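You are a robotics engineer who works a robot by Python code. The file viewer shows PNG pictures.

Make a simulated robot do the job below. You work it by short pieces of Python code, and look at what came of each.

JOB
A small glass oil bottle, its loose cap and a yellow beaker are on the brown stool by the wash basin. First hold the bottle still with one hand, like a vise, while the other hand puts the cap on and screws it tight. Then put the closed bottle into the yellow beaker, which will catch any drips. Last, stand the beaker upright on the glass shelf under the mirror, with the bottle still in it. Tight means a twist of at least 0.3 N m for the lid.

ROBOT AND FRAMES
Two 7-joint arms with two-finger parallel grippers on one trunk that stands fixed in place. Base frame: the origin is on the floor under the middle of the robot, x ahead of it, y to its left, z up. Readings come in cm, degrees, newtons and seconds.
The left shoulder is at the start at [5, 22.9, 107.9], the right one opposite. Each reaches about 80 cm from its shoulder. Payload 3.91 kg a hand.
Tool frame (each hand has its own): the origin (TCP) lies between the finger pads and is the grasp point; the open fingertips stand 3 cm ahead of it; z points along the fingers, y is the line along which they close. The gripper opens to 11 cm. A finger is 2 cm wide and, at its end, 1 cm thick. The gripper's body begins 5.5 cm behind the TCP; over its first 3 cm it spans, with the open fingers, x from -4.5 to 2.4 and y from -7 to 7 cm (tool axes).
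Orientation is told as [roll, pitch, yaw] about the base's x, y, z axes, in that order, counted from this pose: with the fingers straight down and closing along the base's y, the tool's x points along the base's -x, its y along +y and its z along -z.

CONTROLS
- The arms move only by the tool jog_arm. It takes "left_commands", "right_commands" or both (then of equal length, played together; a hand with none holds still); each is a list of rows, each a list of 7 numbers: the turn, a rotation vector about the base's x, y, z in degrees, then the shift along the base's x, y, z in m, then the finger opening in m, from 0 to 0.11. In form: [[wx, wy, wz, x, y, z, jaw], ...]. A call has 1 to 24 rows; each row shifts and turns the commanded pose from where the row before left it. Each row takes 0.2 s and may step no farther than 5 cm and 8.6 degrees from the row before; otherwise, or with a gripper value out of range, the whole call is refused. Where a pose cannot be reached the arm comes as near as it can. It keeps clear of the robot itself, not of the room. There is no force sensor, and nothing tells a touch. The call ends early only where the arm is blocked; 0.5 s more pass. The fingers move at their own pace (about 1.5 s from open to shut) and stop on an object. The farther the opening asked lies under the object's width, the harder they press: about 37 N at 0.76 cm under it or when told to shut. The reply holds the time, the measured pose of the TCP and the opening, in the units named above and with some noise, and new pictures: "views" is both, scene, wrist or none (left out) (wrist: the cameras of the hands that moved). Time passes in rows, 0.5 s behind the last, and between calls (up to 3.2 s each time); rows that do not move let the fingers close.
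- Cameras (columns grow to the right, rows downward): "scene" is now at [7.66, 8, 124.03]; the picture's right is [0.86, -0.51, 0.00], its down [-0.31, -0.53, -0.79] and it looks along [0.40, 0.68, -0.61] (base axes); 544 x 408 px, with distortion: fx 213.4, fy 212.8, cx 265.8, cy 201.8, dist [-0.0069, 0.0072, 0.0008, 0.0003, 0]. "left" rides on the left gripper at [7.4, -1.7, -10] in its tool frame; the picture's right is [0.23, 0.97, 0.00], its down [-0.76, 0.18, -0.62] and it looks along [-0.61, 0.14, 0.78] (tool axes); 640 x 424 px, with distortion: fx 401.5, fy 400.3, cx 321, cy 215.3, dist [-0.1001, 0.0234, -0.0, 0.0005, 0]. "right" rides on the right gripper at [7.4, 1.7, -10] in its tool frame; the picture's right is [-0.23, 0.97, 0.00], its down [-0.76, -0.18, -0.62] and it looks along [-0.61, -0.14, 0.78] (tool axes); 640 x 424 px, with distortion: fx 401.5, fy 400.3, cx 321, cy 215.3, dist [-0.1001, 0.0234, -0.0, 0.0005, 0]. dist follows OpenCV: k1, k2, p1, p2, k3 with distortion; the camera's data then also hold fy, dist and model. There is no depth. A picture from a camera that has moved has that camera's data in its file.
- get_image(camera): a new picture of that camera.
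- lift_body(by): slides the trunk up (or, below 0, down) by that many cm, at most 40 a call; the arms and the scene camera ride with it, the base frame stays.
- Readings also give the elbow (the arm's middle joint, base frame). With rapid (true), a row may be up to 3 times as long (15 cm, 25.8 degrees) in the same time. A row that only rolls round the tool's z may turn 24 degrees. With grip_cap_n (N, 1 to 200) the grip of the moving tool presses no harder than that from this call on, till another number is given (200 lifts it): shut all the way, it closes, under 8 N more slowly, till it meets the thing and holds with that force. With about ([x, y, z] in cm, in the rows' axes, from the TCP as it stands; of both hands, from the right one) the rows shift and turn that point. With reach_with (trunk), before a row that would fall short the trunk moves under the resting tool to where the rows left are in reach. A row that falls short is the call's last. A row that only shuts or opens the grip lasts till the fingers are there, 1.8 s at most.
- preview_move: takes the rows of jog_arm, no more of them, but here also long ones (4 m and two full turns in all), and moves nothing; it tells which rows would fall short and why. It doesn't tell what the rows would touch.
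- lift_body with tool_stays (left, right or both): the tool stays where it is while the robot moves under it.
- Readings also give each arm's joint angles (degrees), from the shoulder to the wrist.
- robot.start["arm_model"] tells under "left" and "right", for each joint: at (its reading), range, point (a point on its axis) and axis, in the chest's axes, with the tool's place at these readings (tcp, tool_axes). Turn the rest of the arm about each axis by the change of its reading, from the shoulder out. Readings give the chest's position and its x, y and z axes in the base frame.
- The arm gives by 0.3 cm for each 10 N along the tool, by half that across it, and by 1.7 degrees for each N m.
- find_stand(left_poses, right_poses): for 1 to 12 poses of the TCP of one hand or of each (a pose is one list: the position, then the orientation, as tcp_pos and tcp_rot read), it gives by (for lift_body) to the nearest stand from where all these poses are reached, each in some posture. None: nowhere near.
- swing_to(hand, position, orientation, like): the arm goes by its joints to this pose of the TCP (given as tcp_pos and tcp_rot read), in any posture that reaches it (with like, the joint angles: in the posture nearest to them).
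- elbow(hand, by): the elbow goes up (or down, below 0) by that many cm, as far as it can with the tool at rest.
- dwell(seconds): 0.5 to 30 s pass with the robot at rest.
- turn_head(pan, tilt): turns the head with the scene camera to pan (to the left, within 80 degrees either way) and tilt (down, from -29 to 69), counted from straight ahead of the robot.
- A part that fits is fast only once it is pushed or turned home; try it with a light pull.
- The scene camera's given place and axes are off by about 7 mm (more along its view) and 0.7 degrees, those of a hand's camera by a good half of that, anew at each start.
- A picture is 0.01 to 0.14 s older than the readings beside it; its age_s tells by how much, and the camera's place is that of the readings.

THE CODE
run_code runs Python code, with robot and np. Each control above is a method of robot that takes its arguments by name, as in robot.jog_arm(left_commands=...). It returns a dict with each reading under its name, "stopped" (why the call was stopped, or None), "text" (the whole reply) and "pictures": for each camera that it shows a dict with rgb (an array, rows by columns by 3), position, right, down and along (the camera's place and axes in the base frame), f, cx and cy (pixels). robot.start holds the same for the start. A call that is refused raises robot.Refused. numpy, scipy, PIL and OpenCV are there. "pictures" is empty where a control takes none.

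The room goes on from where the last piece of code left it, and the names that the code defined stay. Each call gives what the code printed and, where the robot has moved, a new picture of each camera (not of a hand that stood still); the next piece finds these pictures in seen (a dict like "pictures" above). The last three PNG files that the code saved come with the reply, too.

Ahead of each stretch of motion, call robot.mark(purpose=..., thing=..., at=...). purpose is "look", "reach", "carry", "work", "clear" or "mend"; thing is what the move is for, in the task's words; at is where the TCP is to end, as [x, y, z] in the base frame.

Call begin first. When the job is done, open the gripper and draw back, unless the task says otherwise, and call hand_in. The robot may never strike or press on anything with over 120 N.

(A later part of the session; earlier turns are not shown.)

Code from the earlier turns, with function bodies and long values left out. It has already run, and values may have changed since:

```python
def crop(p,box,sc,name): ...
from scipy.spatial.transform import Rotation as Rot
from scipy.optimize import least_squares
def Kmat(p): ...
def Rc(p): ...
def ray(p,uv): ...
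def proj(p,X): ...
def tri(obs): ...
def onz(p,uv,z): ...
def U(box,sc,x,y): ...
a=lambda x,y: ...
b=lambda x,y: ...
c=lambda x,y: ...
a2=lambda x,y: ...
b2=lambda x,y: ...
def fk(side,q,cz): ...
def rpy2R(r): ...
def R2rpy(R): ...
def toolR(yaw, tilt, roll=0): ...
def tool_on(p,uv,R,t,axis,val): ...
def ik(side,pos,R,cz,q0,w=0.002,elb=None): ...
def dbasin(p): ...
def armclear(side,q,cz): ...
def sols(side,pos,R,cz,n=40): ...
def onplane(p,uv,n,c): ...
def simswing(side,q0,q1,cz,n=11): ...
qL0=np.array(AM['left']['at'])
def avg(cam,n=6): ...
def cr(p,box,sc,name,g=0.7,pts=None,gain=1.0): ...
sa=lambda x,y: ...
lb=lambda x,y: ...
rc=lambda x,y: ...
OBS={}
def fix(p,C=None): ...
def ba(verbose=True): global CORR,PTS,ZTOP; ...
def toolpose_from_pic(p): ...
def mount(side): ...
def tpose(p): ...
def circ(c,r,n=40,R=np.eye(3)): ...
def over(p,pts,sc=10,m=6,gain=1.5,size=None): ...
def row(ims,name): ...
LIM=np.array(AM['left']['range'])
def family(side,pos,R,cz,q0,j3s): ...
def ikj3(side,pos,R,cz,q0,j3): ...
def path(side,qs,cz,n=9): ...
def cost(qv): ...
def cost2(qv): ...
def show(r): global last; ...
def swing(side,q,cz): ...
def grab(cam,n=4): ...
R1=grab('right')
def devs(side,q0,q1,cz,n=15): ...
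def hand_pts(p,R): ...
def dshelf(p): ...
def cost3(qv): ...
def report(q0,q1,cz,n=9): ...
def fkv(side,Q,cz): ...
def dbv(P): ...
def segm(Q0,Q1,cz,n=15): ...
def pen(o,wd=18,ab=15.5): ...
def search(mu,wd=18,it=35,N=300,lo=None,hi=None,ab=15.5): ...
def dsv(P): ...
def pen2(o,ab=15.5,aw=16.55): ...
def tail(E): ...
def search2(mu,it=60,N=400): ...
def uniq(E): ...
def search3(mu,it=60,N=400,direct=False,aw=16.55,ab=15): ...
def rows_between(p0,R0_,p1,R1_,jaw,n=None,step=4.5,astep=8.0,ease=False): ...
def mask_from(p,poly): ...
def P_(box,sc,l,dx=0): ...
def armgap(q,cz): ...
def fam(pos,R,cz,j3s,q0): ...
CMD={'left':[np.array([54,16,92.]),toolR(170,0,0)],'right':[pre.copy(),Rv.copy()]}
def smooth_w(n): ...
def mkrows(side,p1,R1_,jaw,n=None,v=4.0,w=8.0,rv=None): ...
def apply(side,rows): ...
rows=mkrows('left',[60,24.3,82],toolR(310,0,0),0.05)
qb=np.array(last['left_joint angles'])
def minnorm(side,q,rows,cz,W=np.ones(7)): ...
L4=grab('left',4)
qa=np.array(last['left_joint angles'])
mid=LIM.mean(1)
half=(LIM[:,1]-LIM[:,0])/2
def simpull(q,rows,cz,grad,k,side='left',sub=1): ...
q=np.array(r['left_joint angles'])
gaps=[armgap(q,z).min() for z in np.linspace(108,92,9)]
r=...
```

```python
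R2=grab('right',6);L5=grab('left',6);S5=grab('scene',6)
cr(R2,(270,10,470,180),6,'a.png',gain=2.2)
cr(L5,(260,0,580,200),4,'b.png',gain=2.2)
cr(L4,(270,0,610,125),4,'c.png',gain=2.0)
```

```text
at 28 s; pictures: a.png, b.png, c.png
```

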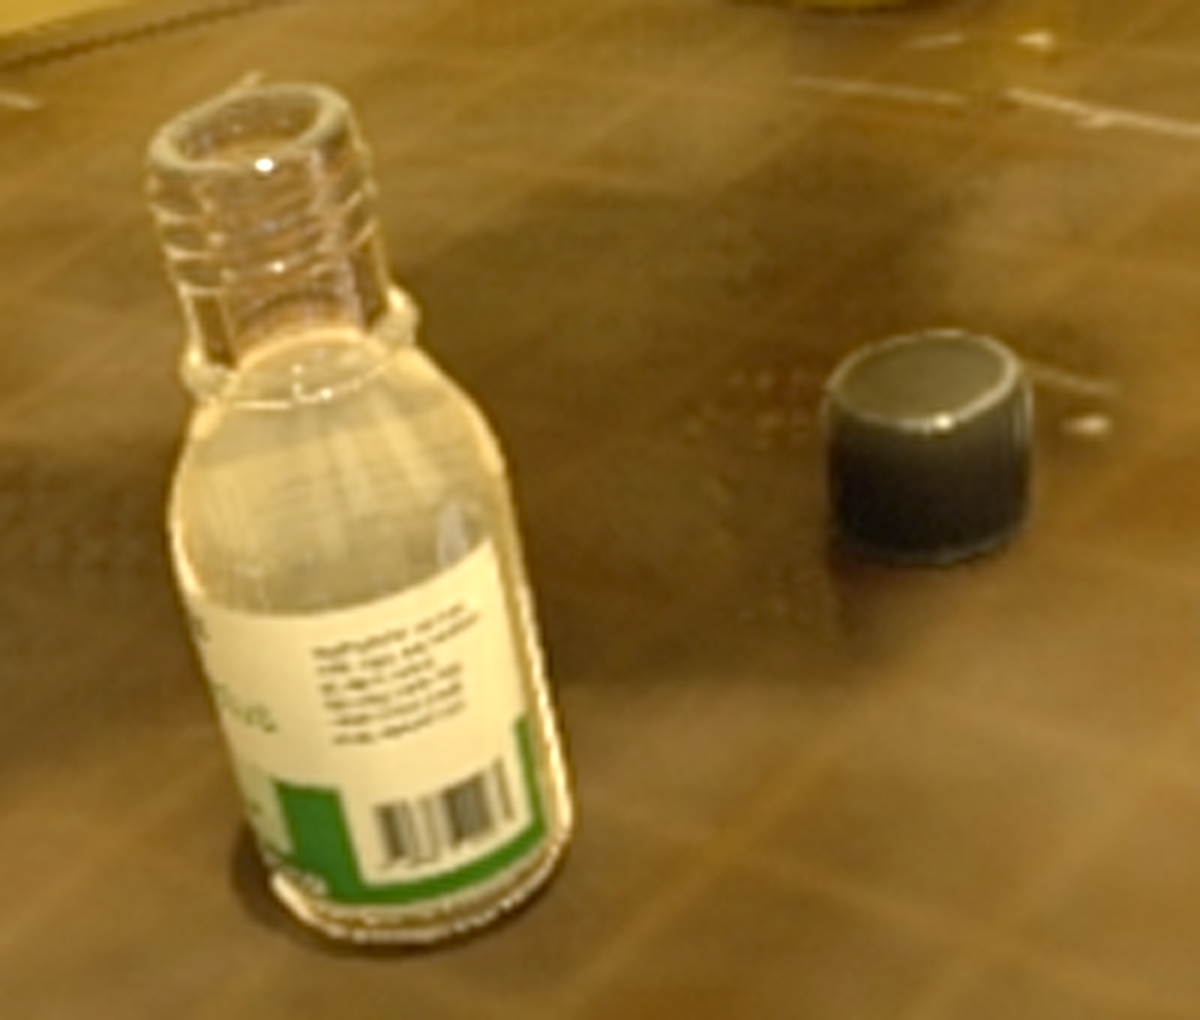

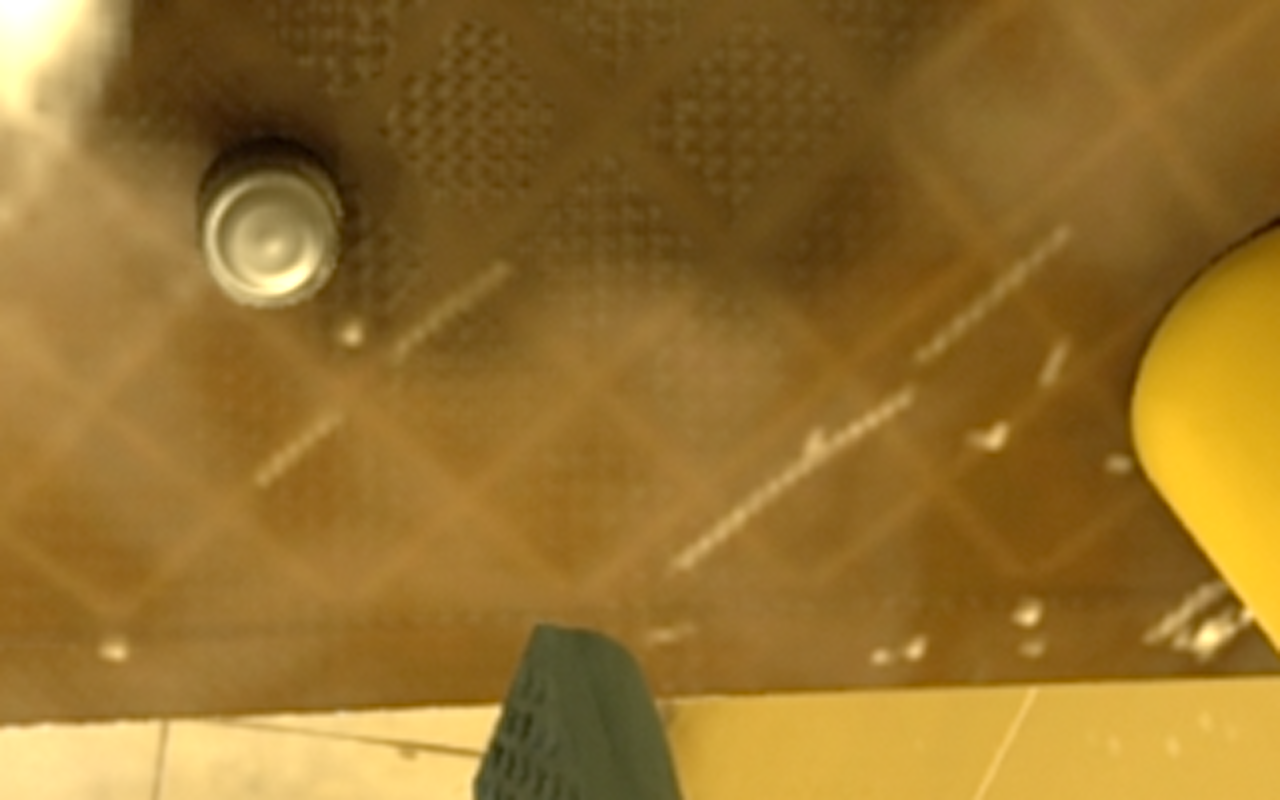

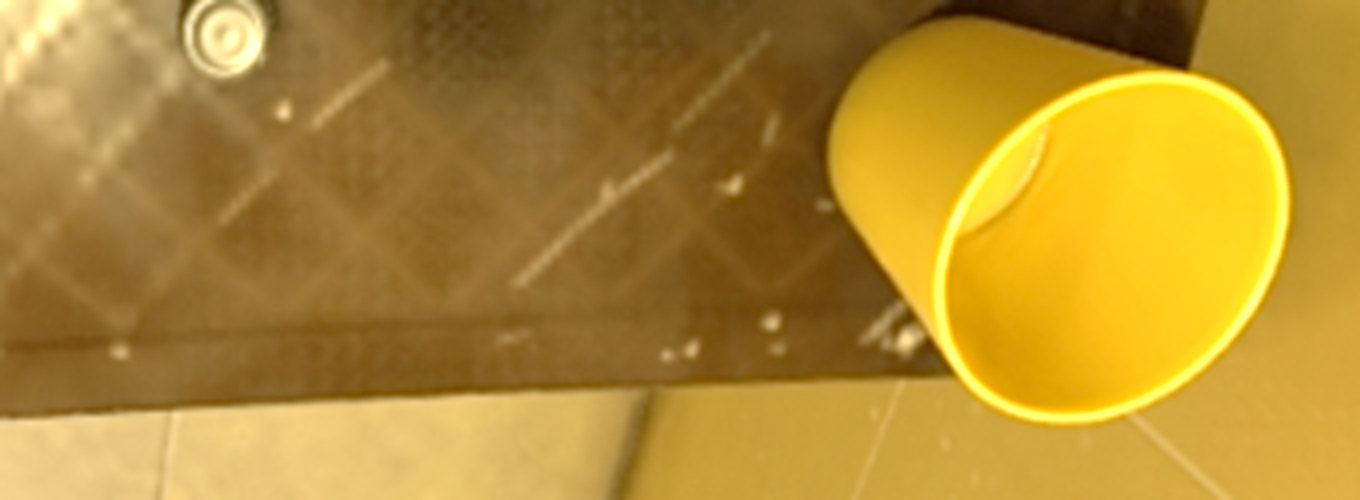

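```python
r2=lambda x,y:U((270,10),6,x,y);l5=lambda x,y:U((260,0),4,x,y);l4=lambda x,y:U((270,0),4,x,y);r1=lambda x,y:U((230,20),4,x,y)
OBS['T4'][1].extend([(R2,r2(1087,426)),(L5,l5(349,333)),(L4,l4(283,111)),(R1,r1(877,822))])
OBS['T3'][1].extend([(L5,l5(114,651)),(L4,l4(120,352))]);OBS['T3']=('free',OBS['T3'][1]);OBS['A']=('free',OBS['A'][1])
OBS['T5']=('top',[(R2,r2(1040,40)),(L5,l5(995,436)),(L4,l4(735,184)),(R1,r1(856,521))])
OBS['T6']=('top',[(R2,r2(1098,120)),(L5,l5(815,443)),(L4,l4(607,190)),(R1,r1(886,591))])
OBS['T7']=('free',[(L5,l5(1029,613)),(L4,l4(771,321)),(R1,r1(961,466))])
OBS['T8']=('top',[(L5,l5(1118,463)),(L4,l4(825,205)),(R1,r1(854,470))])
OBS['cap'][1].extend([(R2,r2(926,379)),(L5,l5(272,240)),(L4,l4(225,36)),(R1,r1(800,832))])
OBS['mouth'][1].extend([(R2,r2(250,130)),(R1,r1(517,855))])
OBS['rim'][1].extend([(L4,l4(1110,246)),(R1,r1(765,147))])
ba()
M=PTS['mouth'];C=PTS['cap'];Bk=PTS['rim']
def cyl(c,prof,n=28): return np.vstack([circ([c[0],c[1],z],r_,n) for z,r_ in prof])
row([over(R2,cyl(M,[(M[2],.85),(ZTOP,1.6),(ZTOP+4.9,1.65),(ZTOP+6.2,1.05)]),size=900,gain=2.2),over(R2,cyl(C,[(C[2],1.1),(ZTOP,1.1)]),size=500,gain=2.2)],'a.png')
row([over(L5,cyl(C,[(C[2],1.1),(ZTOP,1.1)]),size=450,gain=2.2),over(R1,cyl(C,[(C[2],1.1),(ZTOP,1.1)]),size=450,gain=2.2),over(R1,cyl(M,[(M[2],.85),(ZTOP+4.9,1.65)]),size=450,gain=2.2)],'b.png')
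row([over(p,cyl(Bk,[(Bk[2],3.7),(ZTOP,2.85)],50),size=650,gain=1.5) for p in (R1,L4)],'c.png')
```

```text
{'scene': array([ 0.56, -0.14, -0.23,  0.  , -0.92,  0.44]), 'left': array([-0.01, -0.32,  0.02, -0.13,  0.16, -0.32]), 'right': array([-0.2 , -0.07, -0.6 ,  0.05,  0.18, -0.31])} ztop 48.819927152192285
F1 [91.3  -3.82 -0.  ] [-0.   0.1] [-0.1  0.1] [ 0.1 -0. ]
F2 [101.38   5.87   0.01] [-0.2  0.3] [0.2 0.3] [-0.3  0. ]
F3 [73.98 -2.07 -0.  ] [-0.2 -0.2] [-0.1 -0.3] [-0.2  0.3]
F4 [ 70.24 -24.95  -0.  ] [0.  0.1] [-0.  -0.1]
F5 [49.06 -4.01  0.  ] [ 0. -0.] [-0.  0.]
F6 [ 91.46 -46.13  -0.  ] [-0.1  0. ] [ 0.1 -0.1]
F7 [112.73 -24.6   -0.  ] [0.5 0. ] [ 1.2 -0.4]
F8 [132.1  -5.4   0. ] [-1. -0.] [-0.4  0.1] [-0.2  0.2]
F9 [ 57.17 -17.4   -0.  ] [-0.2  0. ] [ 0.2 -0.1]
T1 [45.22 34.71 48.82] [ 0.1 -0.5] [0.2 0.1] [-0.4 -0.2]
T2 [46.78 37.38 48.82] [0.1 0. ] [-0.1 -0. ]
T3 [65.09 17.48 49.4 ] [ 0.2 -0.2] [-0.  -0.2] [0.2 0.3] [-0.1  0.1]
T4 [62.71 24.64 48.83] [-0.1 -0.4] [-0.6 -0.3] [ 0.7 -0.8] [ 1.1 -1.5] [0.1 0. ] [0.2 0.5]
A [63.87 11.85 48.36] [-0. -0.] [0.  0.1] [-0.1 -0.1]
cap [60.13 24.73 50.6 ] [0.3 0.2] [0.  0.3] [-0.   0.3] [ 0.2 -0.3] [-0.4 -1.5] [0.3 0.1] [0.  0.4]
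mouth [52.29 24.48 56.73] [ 0.3 -0. ] [0.3 0.1] [0.1 0.4] [ 0.  -0.2] [-0.3  1. ]
rim [73.05 38.18 58.66] [-0.  0.] [ 0.2 -0.7] [0. 2.] [-0.6  0.1]
drain [42.17 63.08 67.43] [ 0.3 -0.1] [ 0.1 -0.1]
bb [70.7  56.23 81.81] [-0.1  0. ] [-0.  0.]
bil [31.88 83.29 78.75] [-0.4  0.1] [-0.1  0.1]
T5 [71.16 33.09 48.81] [-0.1 -1.1] [ 0.6 -0.8] [-0.6  0.5] [0.2 0.5]
T6 [69.33 30.3  48.82] [ 0.2 -0.9] [ 0.5 -1.1] [-0.3  0.3] [0.1 0.6]
T7 [74.89 32.25 49.16] [ 0.6 -0.5] [-0.6 -0. ] [ 0.5 -0.2]
T8 [73.02 34.84 48.83] [ 0.8 -0.8] [-0.5  0.3] [0.4 0.1]
tool0  0.1 0.9
tool1  -0.1 -0.0
tool2  -1.9 0.7
tool3  -2.5 0.7
tool4  -1.7 1.9
tool5  -2.3 -1.1
tool6  0.7 0.3
tool7  0.5 -0.6
box [252, 18, 408, 174] sc 5
box [399, 59, 449, 109] sc 10
box [300, 26, 354, 80] sc 8
box [409, 213, 449, 253] sc 11
box [334, 220, 392, 278] sc 7
box [365, 36, 475, 146] sc 5
box [471, 0, 597, 116] sc 5
at 28 s; pictures: a.png, b.png, c.png
```

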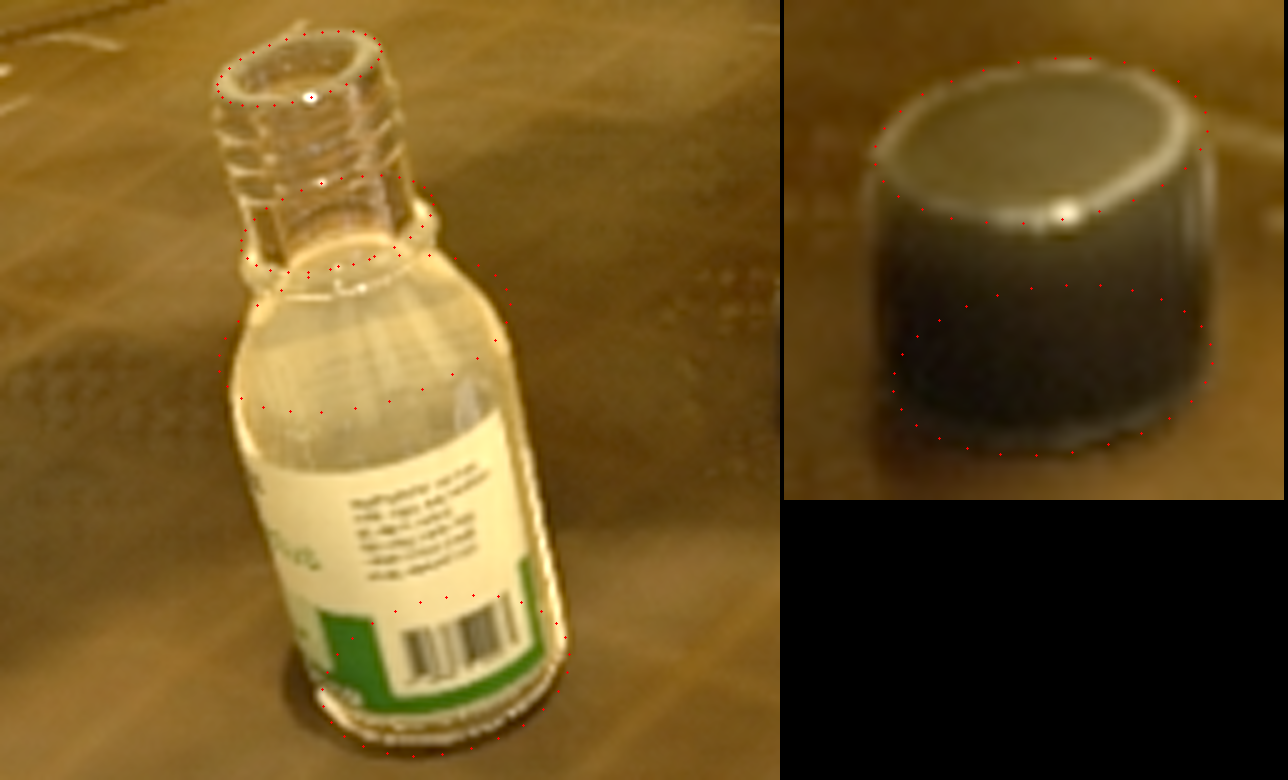

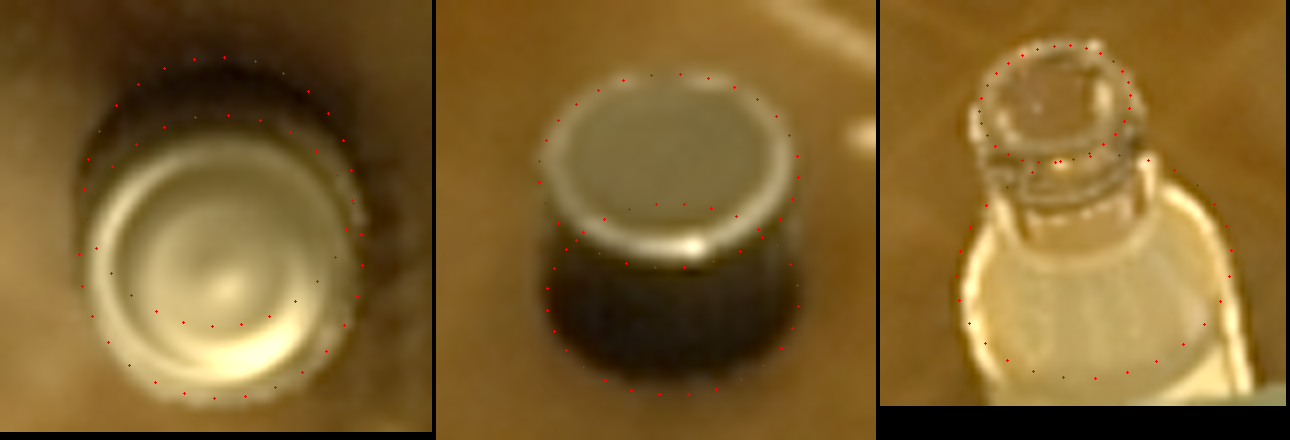

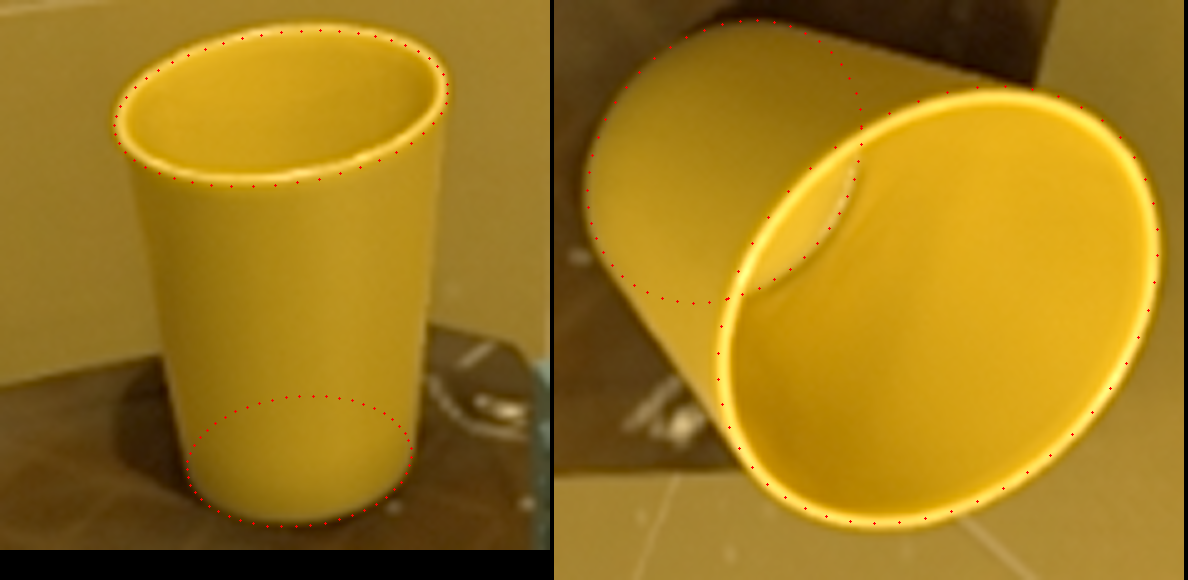

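```python
CMD['left'][0][2]-=16;CMD['right'][0][2]-=16
for sd,p in (('left',L5),('right',R2)):
    R,t=tpose(p);print(sd,t,CMD[sd][0],Rot.from_matrix(R@CMD[sd][1].T).as_rotvec(degrees=True))
e=[onz(fix(R2),uv,ZTOP) for uv in [(340,238),(440,219),(250,256),(520,204)]];print('edge',e,[ (M-x)@[.559,.829,0] for x in e])
def gap3(side,q,rows,cz,k=0.05):
    out=[]
    for x in rows:
        q=simpull(q,[x],cz,lambda q:(mid-q)*(100/half)**2,k);out.append(armgap(q,cz).min())
    return np.round(q),np.array(out)
Rv=toolR(56,82,180);pgR=np.array([M[0],M[1],52.4])-1.8*Rv[:,2]
pgL=np.array([C[0],C[1],52.2])
offL=CMD['left'][0]-tpose(L5)[1];offR=CMD['right'][0]-tpose(R2)[1]
rl=mkrows('left',pgL+offL,toolR(310,0,0),0.036,n=8);rr=mkrows('right',pgR+offR,Rv,0.052,n=8)
print(pgL,pgR,offL,offR)
print(robot.preview_move(left_commands=rl,right_commands=rr)['text'])
print(gap3('left',last['left_joint angles'],rl,92))
```

```text
left [59.98 24.29 66.05] [60.  24.3 66. ] [0.21 0.13 0.06]
right [46.1  15.15 55.27] [46.13 15.08 55.46] [-0.07 -0.1   0.22]
edge [array([47.96, 18.85, 48.82]), array([52.31, 16.11, 48.82]), array([43.79, 21.38, 48.82]), array([55.7 , 13.94, 48.82])] [np.float64(7.090173686819533), np.float64(6.93016072976441), np.float64(7.322758912607047), np.float64(6.832576288585637)]
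[60.13 24.73 52.2 ] [51.3  23.   52.65] [ 0.02  0.01 -0.05] [ 0.04 -0.07  0.2 ]
every row is in reach
(array([  53.,   11.,  -29.,   38., -151.,   86.,  138.]), array([4.9, 4.8, 4.9, 5. , 5.2, 5.3, 5.4, 5.4]))
at 28 s; pictures: scene
```

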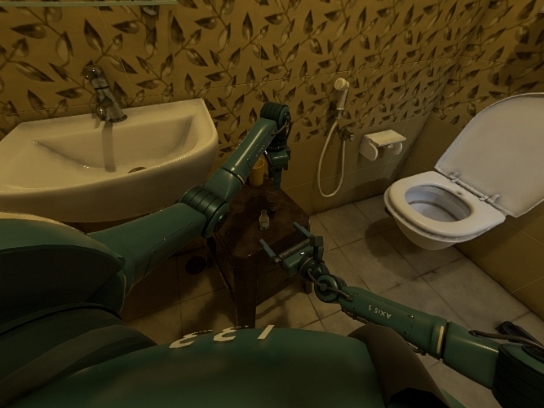

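```python
def go(l=None,r_=None,**kw):
    a_={}
    if l is not None:a_['left_commands']=l
    if r_ is not None:a_['right_commands']=r_
    kw.setdefault('views','none')
    r=robot.jog_arm(**a_,**kw)
    if l is not None:apply('left',l)
    if r_ is not None:apply('right',r_)
    global last;last=r
    print('t',r['t'],'stopped',r['stopped'],[ (k,r[k]) for k in r if not(k.startswith(('left_','right_','chest','head','trunk')) or k in('t','text','pictures','stopped'))])
    for sd in ('left','right'):
        R=rpy2R(r[sd+'_tcp_rot'])
        print('  ',sd,r[sd+'_tcp_pos'],r[sd+'_tcp_rot'],'gap',r[sd+'_finger_gap'],'err',np.array(r[sd+'_tcp_pos'])-CMD[sd][0],Rot.from_matrix(R@CMD[sd][1].T).as_rotvec(degrees=True),'q',r[sd+'_joint angles'])
    print('   chest',r['chest position'],'elbowL',r['left_elbow'],'basin gap',armgap(np.array(r['left_joint angles']),r['chest position'][2]))
    return r
robot.mark(purpose='reach',thing='oil bottle (right hand) and cap (left hand)',at=[float(x) for x in pgR])
r=go(rl,rr)
```

```text
t 29.6 stopped None [("left joints allow a turn about the tool's z of", [320.0, -30.0]), ("right joints allow a turn about the tool's z of", [180.0, -180.0])]
   left [60.19, 24.77, 52.06] [0.1, 0.2, -49.8] gap 3.57 err [ 0.05  0.03 -0.09] [0.22 0.05 0.2 ] q [53.9, 12.4, -33.8, 37.7, -146.4, 85.0, 139.6]
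   right [51.22, 22.91, 52.84] [1.1, 81.9, -123.0] gap 5.24 err [-0.11 -0.02 -0.01] [-0.17 -0.07 -0.09] q [50.3, -14.3, -107.4, 34.9, -97.7, -26.0, -10.7]
   chest [0.02, -0.05, 91.95] elbowL [30.64, 28.68, 75.35] basin gap [ 7.1  4.7  5.5 10.4]
at 30 s; pictures: scene, right, left
```

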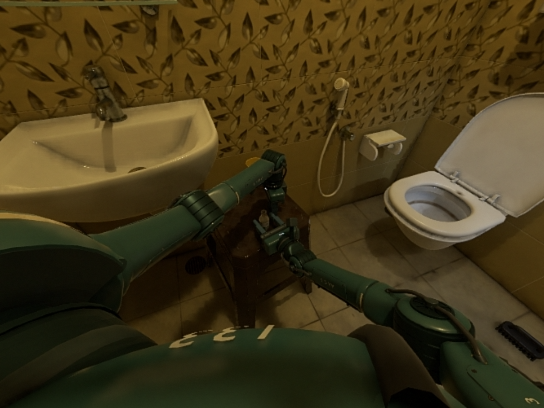

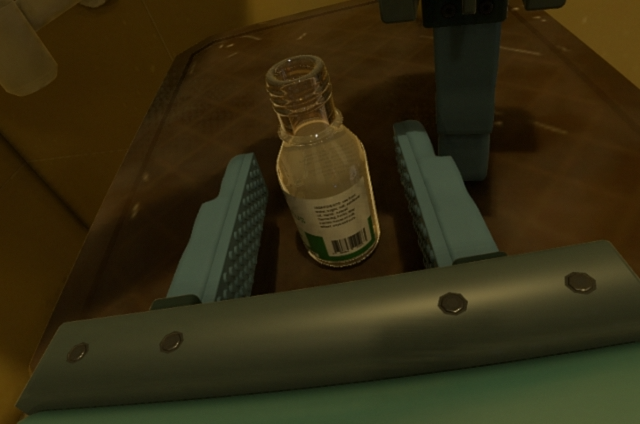

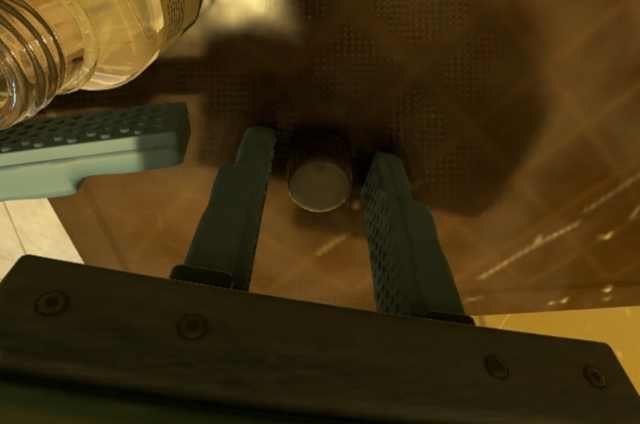

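```python
R3=grab('right',5);L6=grab('left',6)
def fingers(p,gap):
    R,t=tpose(p);return t+np.array([[x,y*gap/2,z] for x in(-.95,.95) for y in(-1,1) for z in (3,2,1)])@R.T
print(tpose(R3)[1],tpose(L6)[1])
a1=over(R3,np.vstack([cyl(M,[(M[2],.85),(ZTOP+.1,1.58),(ZTOP+4.6,1.62)]),fingers(R3,5.24)]),size=800,gain=2.2)
a2_=over(L6,np.vstack([cyl(C,[(C[2],1.1),(ZTOP,1.15)]),fingers(L6,3.57)]),size=800,gain=3.5)
row([a1],'a.png');row([a2_],'b.png')
```

```text
[51.39 22.99 52.74] [60.13 24.82 52.23]
box [213, 52, 437, 276] sc 3
box [256, 114, 384, 242] sc 6
at 30 s; pictures: a.png, b.png
```

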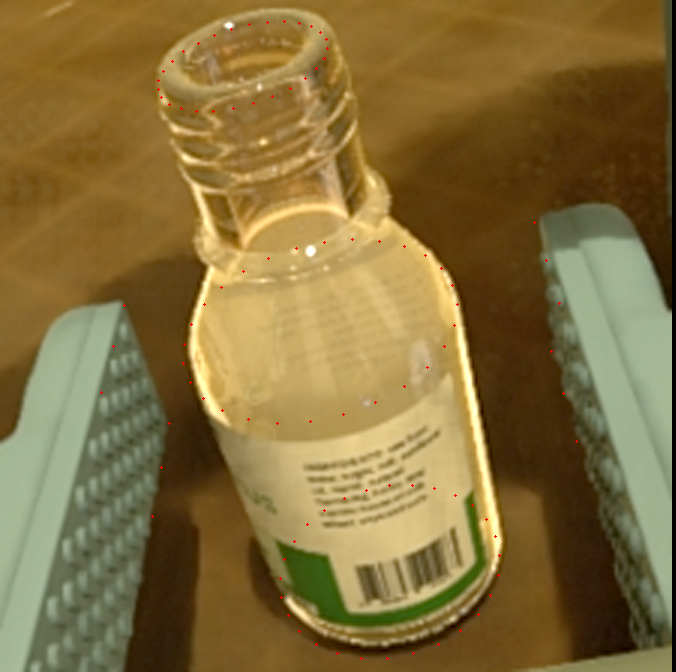

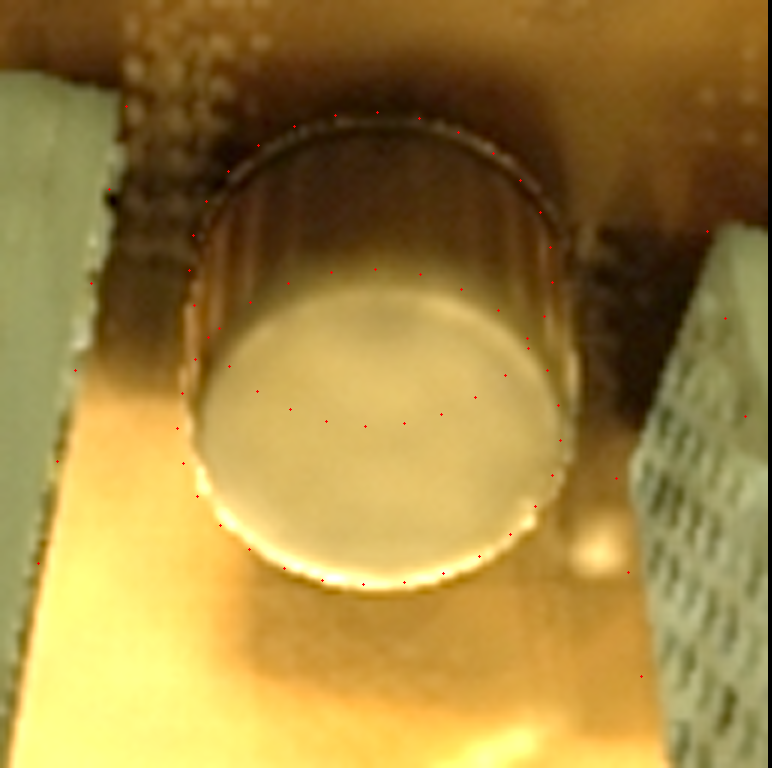

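```python
robot.mark(purpose='reach',thing='oil bottle (right hand) and cap (left hand)',at=[float(x) for x in pgR])
r=go([[0,0,0,0,0,0,0.0]],[[0,0,0,0,0,0,0.0]])
R4=grab('right',5);L7=grab('left',6)
cr(R4,(230,40,420,280),4,'a.png',gain=2.2);cr(L7,(250,110,400,250),6,'b.png',gain=3.5)
```

```text
t 30.3 stopped None [("left joints allow a turn about the tool's z of", [320.0, -30.0]), ("right joints allow a turn about the tool's z of", [180.0, -180.0])]
   left [60.18, 24.79, 52.04] [0.1, 0.2, -49.8] gap 2.23 err [ 0.04  0.05 -0.11] [0.22 0.05 0.2 ] q [53.9, 12.4, -33.7, 37.7, -146.4, 85.0, 139.6]
   right [51.22, 22.91, 52.85] [1.1, 81.9, -123.0] gap 3.09 err [-0.11 -0.02  0.  ] [-0.17 -0.07 -0.09] q [50.4, -14.4, -107.4, 34.9, -97.7, -26.0, -10.7]
   chest [0.02, -0.05, 91.95] elbowL [30.64, 28.68, 75.35] basin gap [ 7.1  4.7  5.5 10.4]
at 30 s; pictures: scene, right, left, a.png, b.png
```

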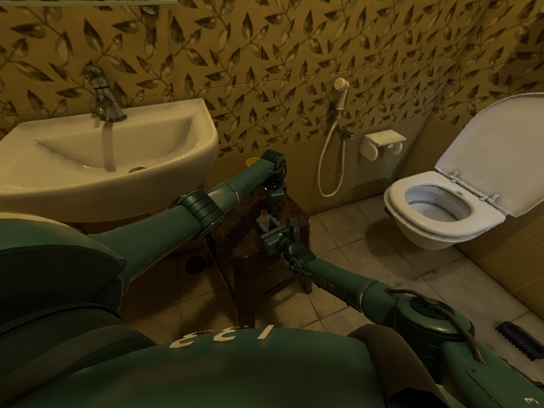

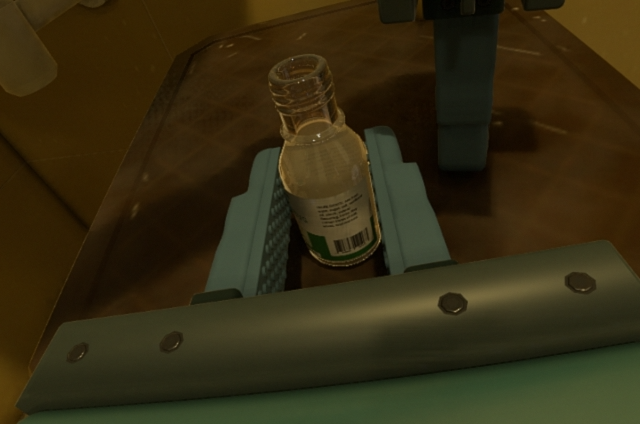

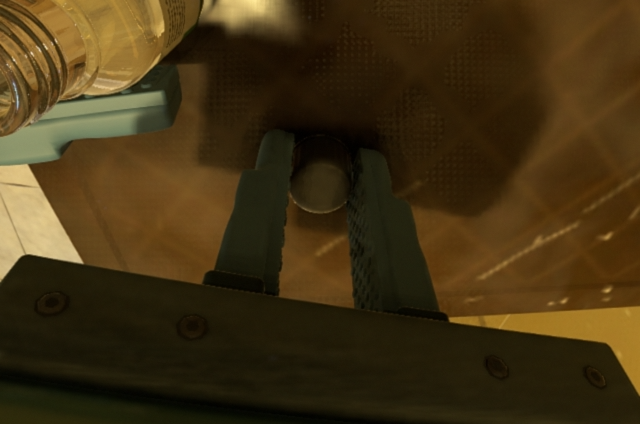

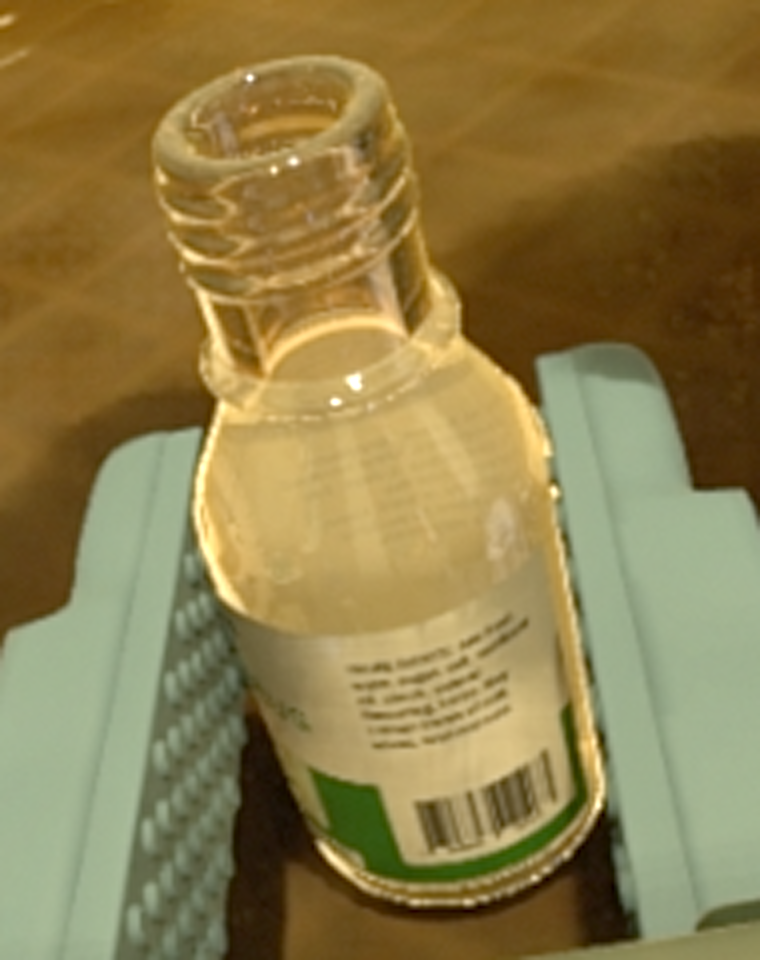

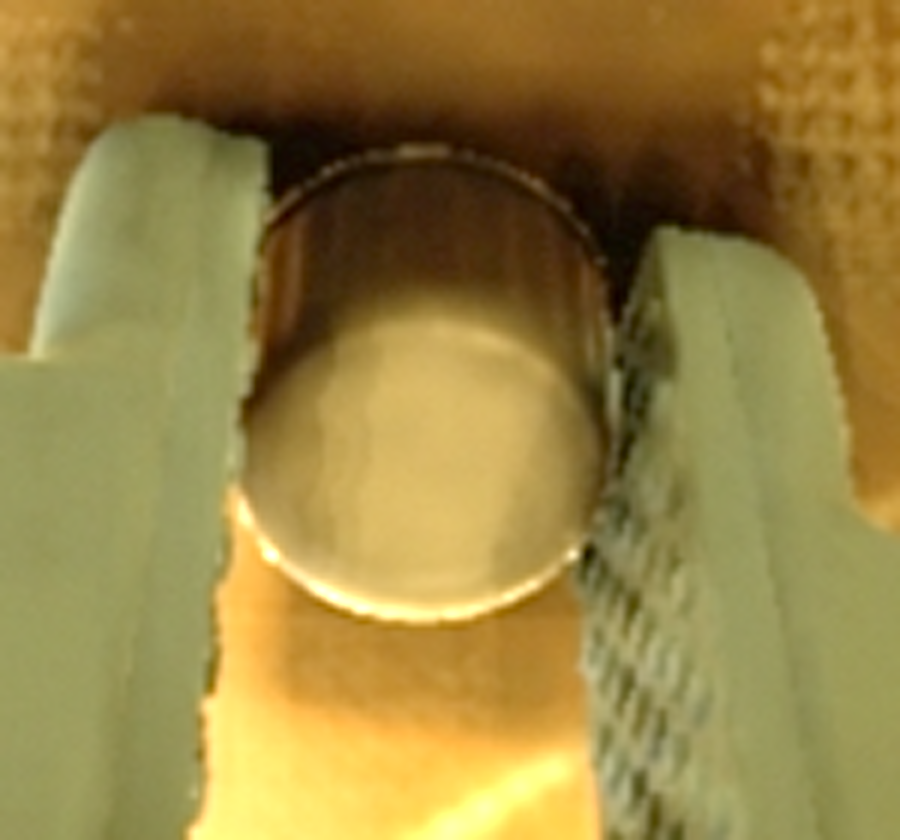

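```python
def fit_circles(obs,x0,model,prior=None):
    # obs: list of (pic, key, [uv]); model(x,key)->3D polyline
    def f(x):
        e=[]
        for p,key,uvs in obs:
            c_=proj(p,model(x,key));A_=c_[:-1];B_=c_[1:]-A_
            for uv in uvs:
                t=np.clip(((uv-A_)*B_).sum(1)/(B_*B_).sum(1),0,1);v=uv-(A_+t[:,None]*B_);i=np.argmin((v*v).sum(1))
                e.append(np.linalg.norm(v[i])*np.sign(B_[i,0]*v[i,1]-B_[i,1]*v[i,0]))
        if prior is not None:e+=list(prior(x))
        return np.array(e)
    r=least_squares(f,x0,diff_step=1e-4);return r.x,r.fun
def ring(c,r_,R=np.eye(3)):
    q=circ(c,r_,120,R);return np.vstack([q,q[:1]])
r4=lambda x,y:np.array(U((230,40),4,x,y));l7=lambda x,y:np.array(U((250,110),6,x,y))
mouth_c=r4(270,113);print('mouth ray at z',[onz(fix(R4),mouth_c,z) for z in (56.6,56.73,56.85)])
Rr_,tr_=tpose(R4);print('tool y=0',tr_+Rr_@tool_on(fix(R4),mouth_c,Rr_,tr_,1,0))
print('base near edge',onz(fix(R4),r4(470,905),ZTOP+.1))
Rl_,tl_=tpose(L7)
print('cap top centre in tool',[tool_on(fix(L7),l7(425,466),Rl_,tl_,2,z) for z in (1.5,1.63,1.75)])
print('cap bottom near edge',[tool_on(fix(L7),l7(455,147),Rl_,tl_,2,z) for z in (3.2,3.35)])
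print('pad corners',tool_on(fix(L7),l7(268,142),Rl_,tl_,2,3),tool_on(fix(L7),l7(665,228),Rl_,tl_,2,3))
def gap3(q,rows,cz,k=0.07):
    out=[]
    for x in rows:
        q=simpull(q,[x],cz,lambda q:(mid-q)*(100/half)**2,k);out.append((round(q[2]),float(armgap(q,cz).min())))
    return np.round(q),out
carry=[[0,0,0,0,0,.025,0],[0,0,3,-.006,0,.04,0],[0,0,3,-.022,-.001,.022,0],[0,0,3,-.032,-.001,.001,0],[0,0,1,-.018,0,0,0]]
print(gap3(last['left_joint angles'],carry,92))
qd=ikj3('left',tl_,Rl_,92,last['left_joint angles'],-19);print(qd,gap3(qd,carry,92))
qd=ikj3('left',np.array([52.3,24.5,59.]),toolR(320,0,0),92,[38,21,-25,80,-147,108,152],-14);print(qd,gap3(qd,[[0,0,-24,0,0,0,0]]*6,92))
```

```text
mouth ray at z [array([52.69, 24.93, 56.6 ]), array([52.57, 24.68, 56.73]), array([52.45, 24.45, 56.85])]
tool y=0 [52.67 24.89 56.62]
base near edge [51.64 23.3  48.92]
cap top centre in tool [array([-0.01,  0.04,  1.5 ]), array([-0.1 ,  0.06,  1.63]), array([-0.18,  0.08,  1.75])]
cap bottom near edge [array([ 1.14, -0.06,  3.2 ]), array([ 1.07, -0.04,  3.35])]
pad corners [ 1.02 -1.16  3.  ] [1.02 1.27 3.  ]
(array([  44.,   28.,  -36.,   81., -135.,  106.,  167.]), [(-35, 3.8), (-35, 2.6), (-35, 1.9), (-35, 1.9), (-36, 1.8)])
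[  51.69    8.17  -19.     38.04 -160.42   87.6   135.1 ] (array([  39.,   20.,  -23.,   81., -148.,  112.,  159.]), [(-21, 5.9), (-21, 5.0), (-22, 4.3), (-22, 4.4), (-23, 4.4)])
[  35.68   13.5   -14.     79.83 -159.49  111.87  151.84] (array([  51.,   35.,  -53.,   80., -123.,   95.,   29.]), [(-21, 5.1), (-28, 4.3), (-35, 2.7), (-42, 0.9), (-48, -0.6), (-53, -1.7)])
at 30 s; pictures: none, as the robot has not moved
```

```python
Mo=np.array([52.42,24.47,56.85])
robot.mark(purpose='carry',thing='cap',at=[52.4,24.5,61.0])
r=robot.elbow(hand='left',by=-1.3);print(r['text'])
offL=CMD['left'][0]-tpose(L7)[1];print(offL)
tgt=np.array([Mo[0],Mo[1],61.0])+offL;p0=CMD['left'][0].copy();d=tgt-p0
fr=np.array([[0,0,0],[0,.22,.1],[.03,.62,.3],[.25,.95,.55],[.62,1.06,.8],[.92,1.04,.95],[1,1,1]])
carry=[[0,0,float(10*w[2]),float(d[0]*w[0]/100),float(d[1]*w[0]/100),float(d[2]*w[1]/100),0.0] for w in np.diff(fr,axis=0)]
print(robot.preview_move(left_commands=carry)['text']);g=gap3(r['left_joint angles'],carry,92);print(g)
if min(x[1] for x in g[1])>2.5: r=go(carry)
```

```text
t: 31.1
left_tcp_pos: [60.16, 24.79, 52.04]
left_tcp_rot: [0.0, 0.2, -49.8]
left_finger_gap: 2.25
left_joint angles: [52.1, 9.1, -22.0, 37.8, -157.4, 87.0, 136.0]
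left_elbow: [29.93, 27.26, 74.06]
right_tcp_pos: [51.23, 22.9, 52.85]
right_tcp_rot: [1.3, 81.9, -122.8]
right_finger_gap: 3.09
right_joint angles: [50.4, -14.2, -107.3, 35.1, -97.5, -25.9, -11.0]
right_elbow: [27.53, -13.32, 72.56]
trunk travel left (down, up): [-13.9, 36.4]
chest position: [0.0, -0.03, 92.02]
chest axes: [[1.0, 0.0, 0.0], [0.0, 1.0, 0.0], [0.0, 0.0, 1.0]]
head pan, tilt: [25.0, 45.0]
[ 0.01 -0.09 -0.07]
every row is in reach
(array([  41.,   23.,  -27.,   81., -144.,  110.,  162.]), [(-24, 5.7), (-25, 4.8), (-25, 4.0), (-25, 3.8), (-26, 4.0), (-27, 3.9)])
t 32.6 stopped None [("left joints allow a turn about the tool's z of", [350.0, -20.0])]
   left [52.49, 24.39, 60.98] [-0.1, 0.3, -39.8] gap 2.25 err [0.06 0.01 0.05] [0.12 0.29 0.2 ] q [42.3, 24.3, -29.6, 80.8, -140.9, 109.0, 163.8]
   right [51.21, 22.93, 52.85] [1.3, 81.9, -122.9] gap 3.09 err [-0.12 -0.    0.  ] [-0.18 -0.1  -0.19] q [50.5, -14.0, -106.9, 35.7, -97.2, -25.6, -11.7]
   chest [0.03, 0.06, 91.81] elbowL [25.74, 34.69, 71.75] basin gap [5.8 3.5 3.6 6.1]
at 33 s; pictures: scene, left
```

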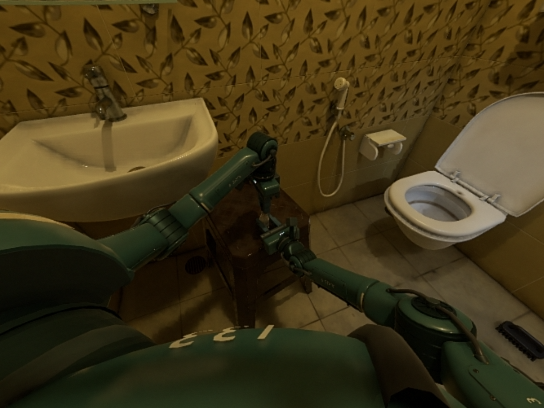

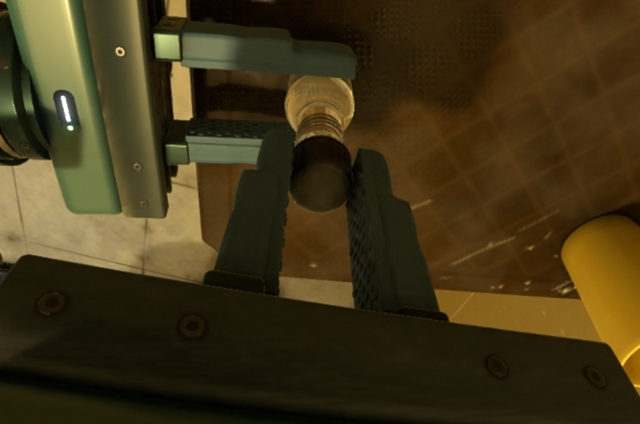

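```python
R5=grab('right',6);L8=grab('left',6)
Rl_,tl_=tpose(L8);print(tl_,tpose(R5)[1])
capb=tl_+Rl_@np.array([-0.05,0,3.3])
ptsb=cyl(Mo,[(Mo[2],.85),(54.75,1.08),(ZTOP+4.6,1.6)],36)
ptsc=np.vstack([circ(capb,1.14,36),circ(capb+[0,0,1.65],1.14,36)])
cr(R5,(230,0,380,170),6,'a.png',gain=2.5,pts=proj(fix(R5),np.vstack([ptsb,ptsc])))
cr(L8,(260,60,380,220),6,'b.png',gain=2.2,pts=proj(fix(L8),np.vstack([ptsb,ptsc])))
cr(R5,(0,0,640,424),2,'c.png',gain=2)
```

```text
[52.31 24.37 61.11] [51.38 23.02 52.75]
at 33 s; pictures: a.png, b.png, c.png
```

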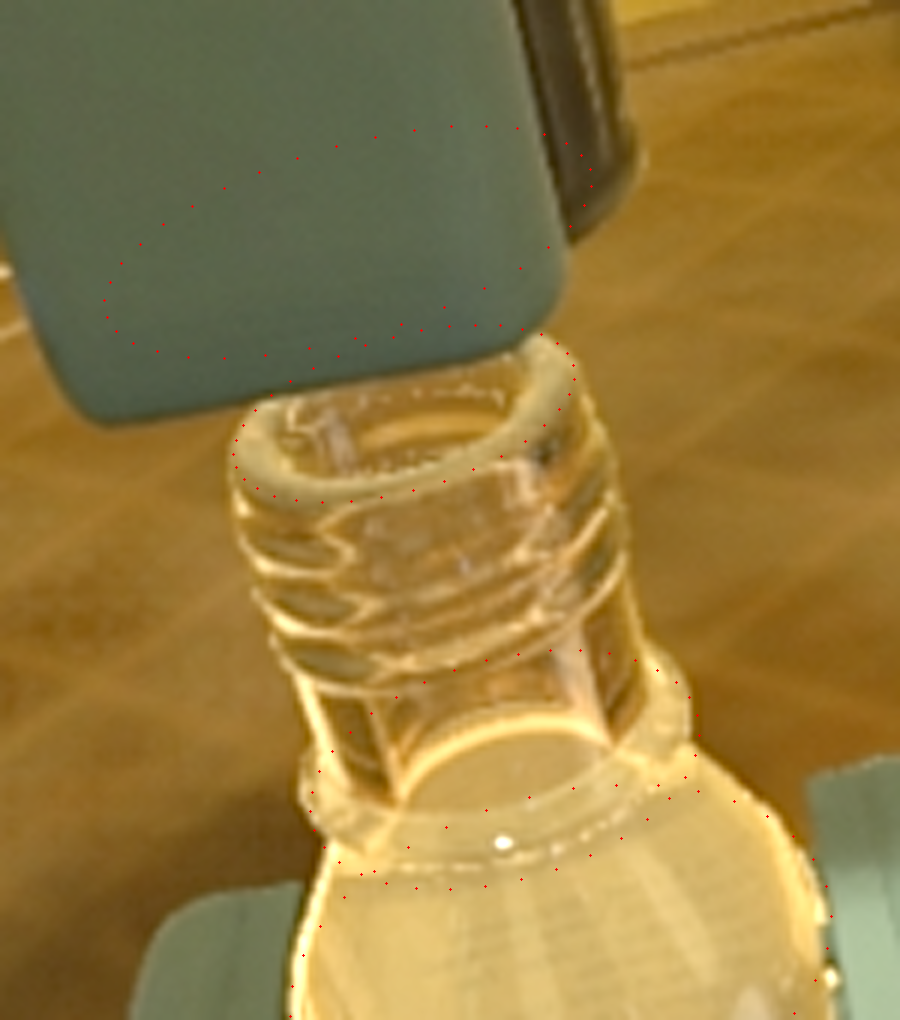

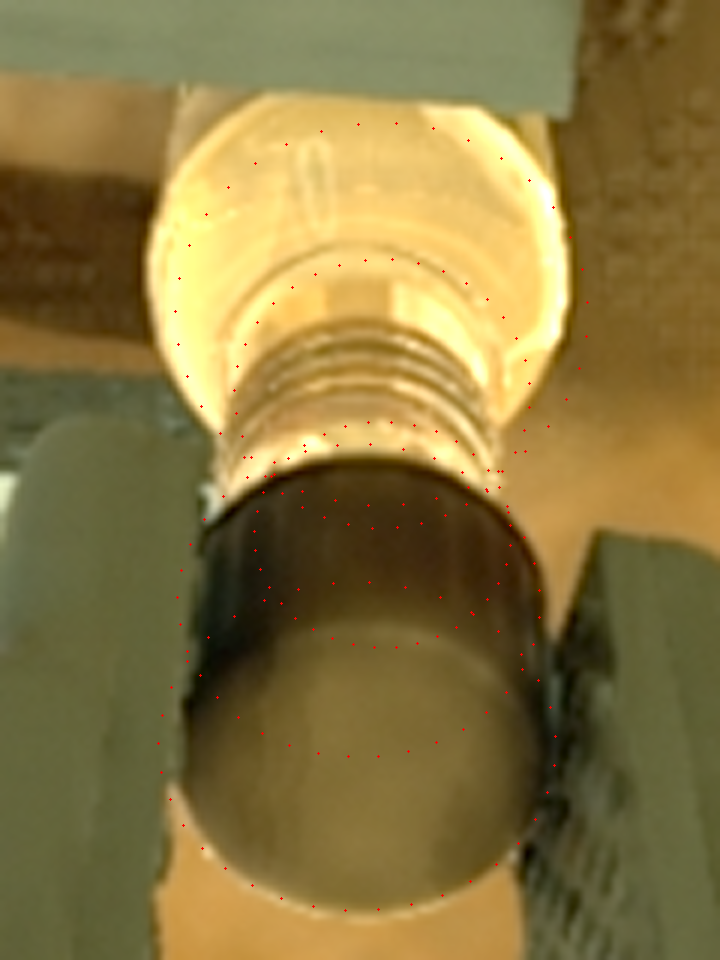

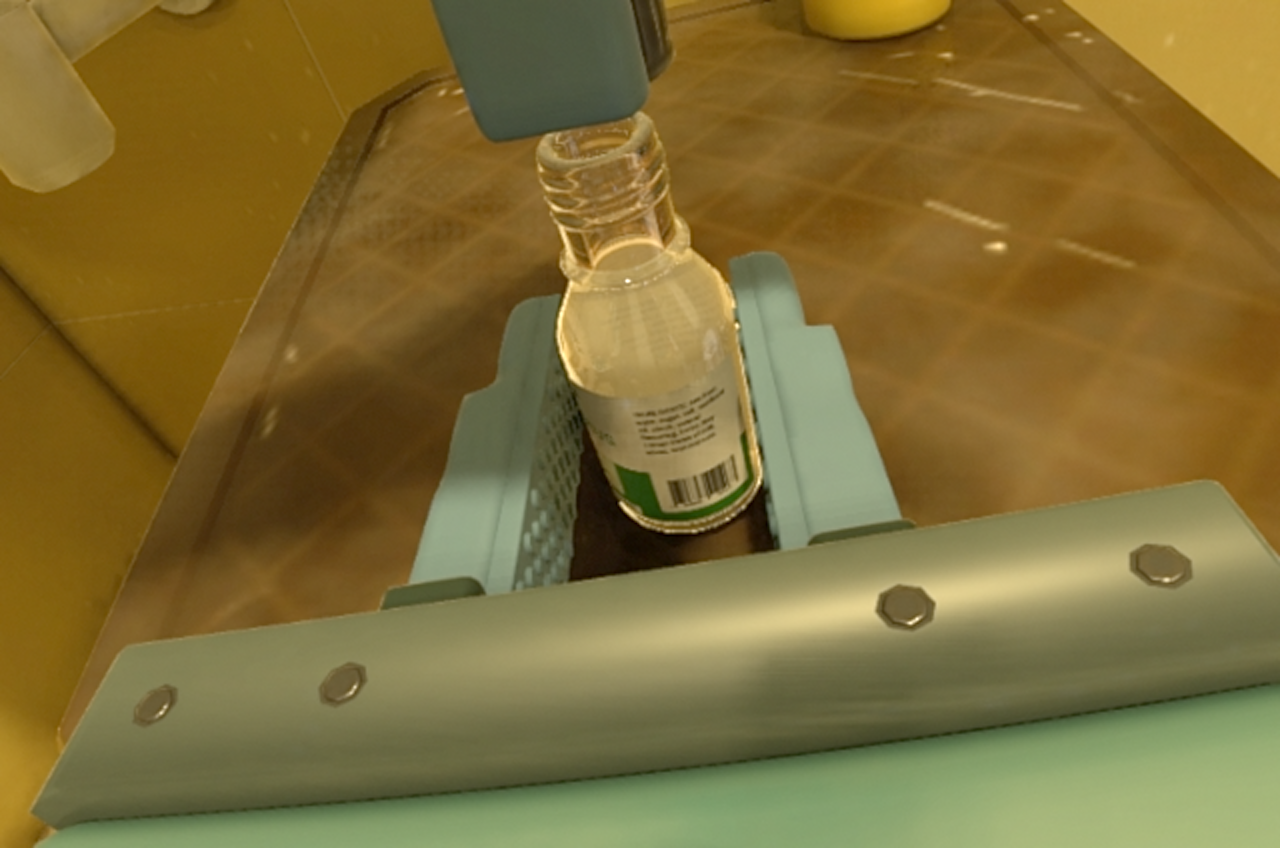

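```python
robot.mark(purpose='carry',thing='cap',at=[52.2,24.45,59.4])
r=go([[0,0,0,-.0021,.0005,-.004,0],[0,0,0,0,0,-.006,0],[0,0,0,0,0,-.006,0]])
R6=grab('right',6);L9=grab('left',6);print(tpose(L9)[1],CMD['left'][0],tpose(R6)[1])
def capmodel(p):
    R,t=tpose(p);cb=t+R@np.array([0,0,3.3]);return np.vstack([circ(cb,1.14,36),circ(cb+[0,0,1.65],1.14,36)])
row([cr(R5,(200,0,380,170),4,None,gain=2.5),cr(R6,(200,0,380,170),4,None,gain=2.5)],'a.png')
row([cr(L8,(260,60,380,220),5,None,gain=2.2),cr(L9,(260,60,380,220),5,None,gain=2.2)],'b.png')
```

```text
t 33.6 stopped None [("left joints allow a turn about the tool's z of", [350.0, -20.0])]
   left [52.17, 24.43, 59.31] [-0.1, 0.4, -39.8] gap 2.25 err [-0.05  0.   -0.02] [0.18 0.37 0.2 ] q [40.8, 24.4, -30.0, 80.1, -141.5, 106.8, 163.4]
   right [51.21, 22.92, 52.85] [1.2, 81.9, -122.9] gap 3.09 err [-0.12 -0.01  0.  ] [-0.18 -0.09 -0.09] q [50.4, -14.0, -106.9, 35.7, -97.2, -25.6, -11.6]
   chest [0.03, 0.06, 91.82] elbowL [24.89, 34.86, 71.45] basin gap [6.2 4.  4.  6. ]
[52.31 24.48 59.27] [52.22 24.43 59.33] [51.38 23.01 52.75]
at 34 s; pictures: scene, left, a.png, b.png
```

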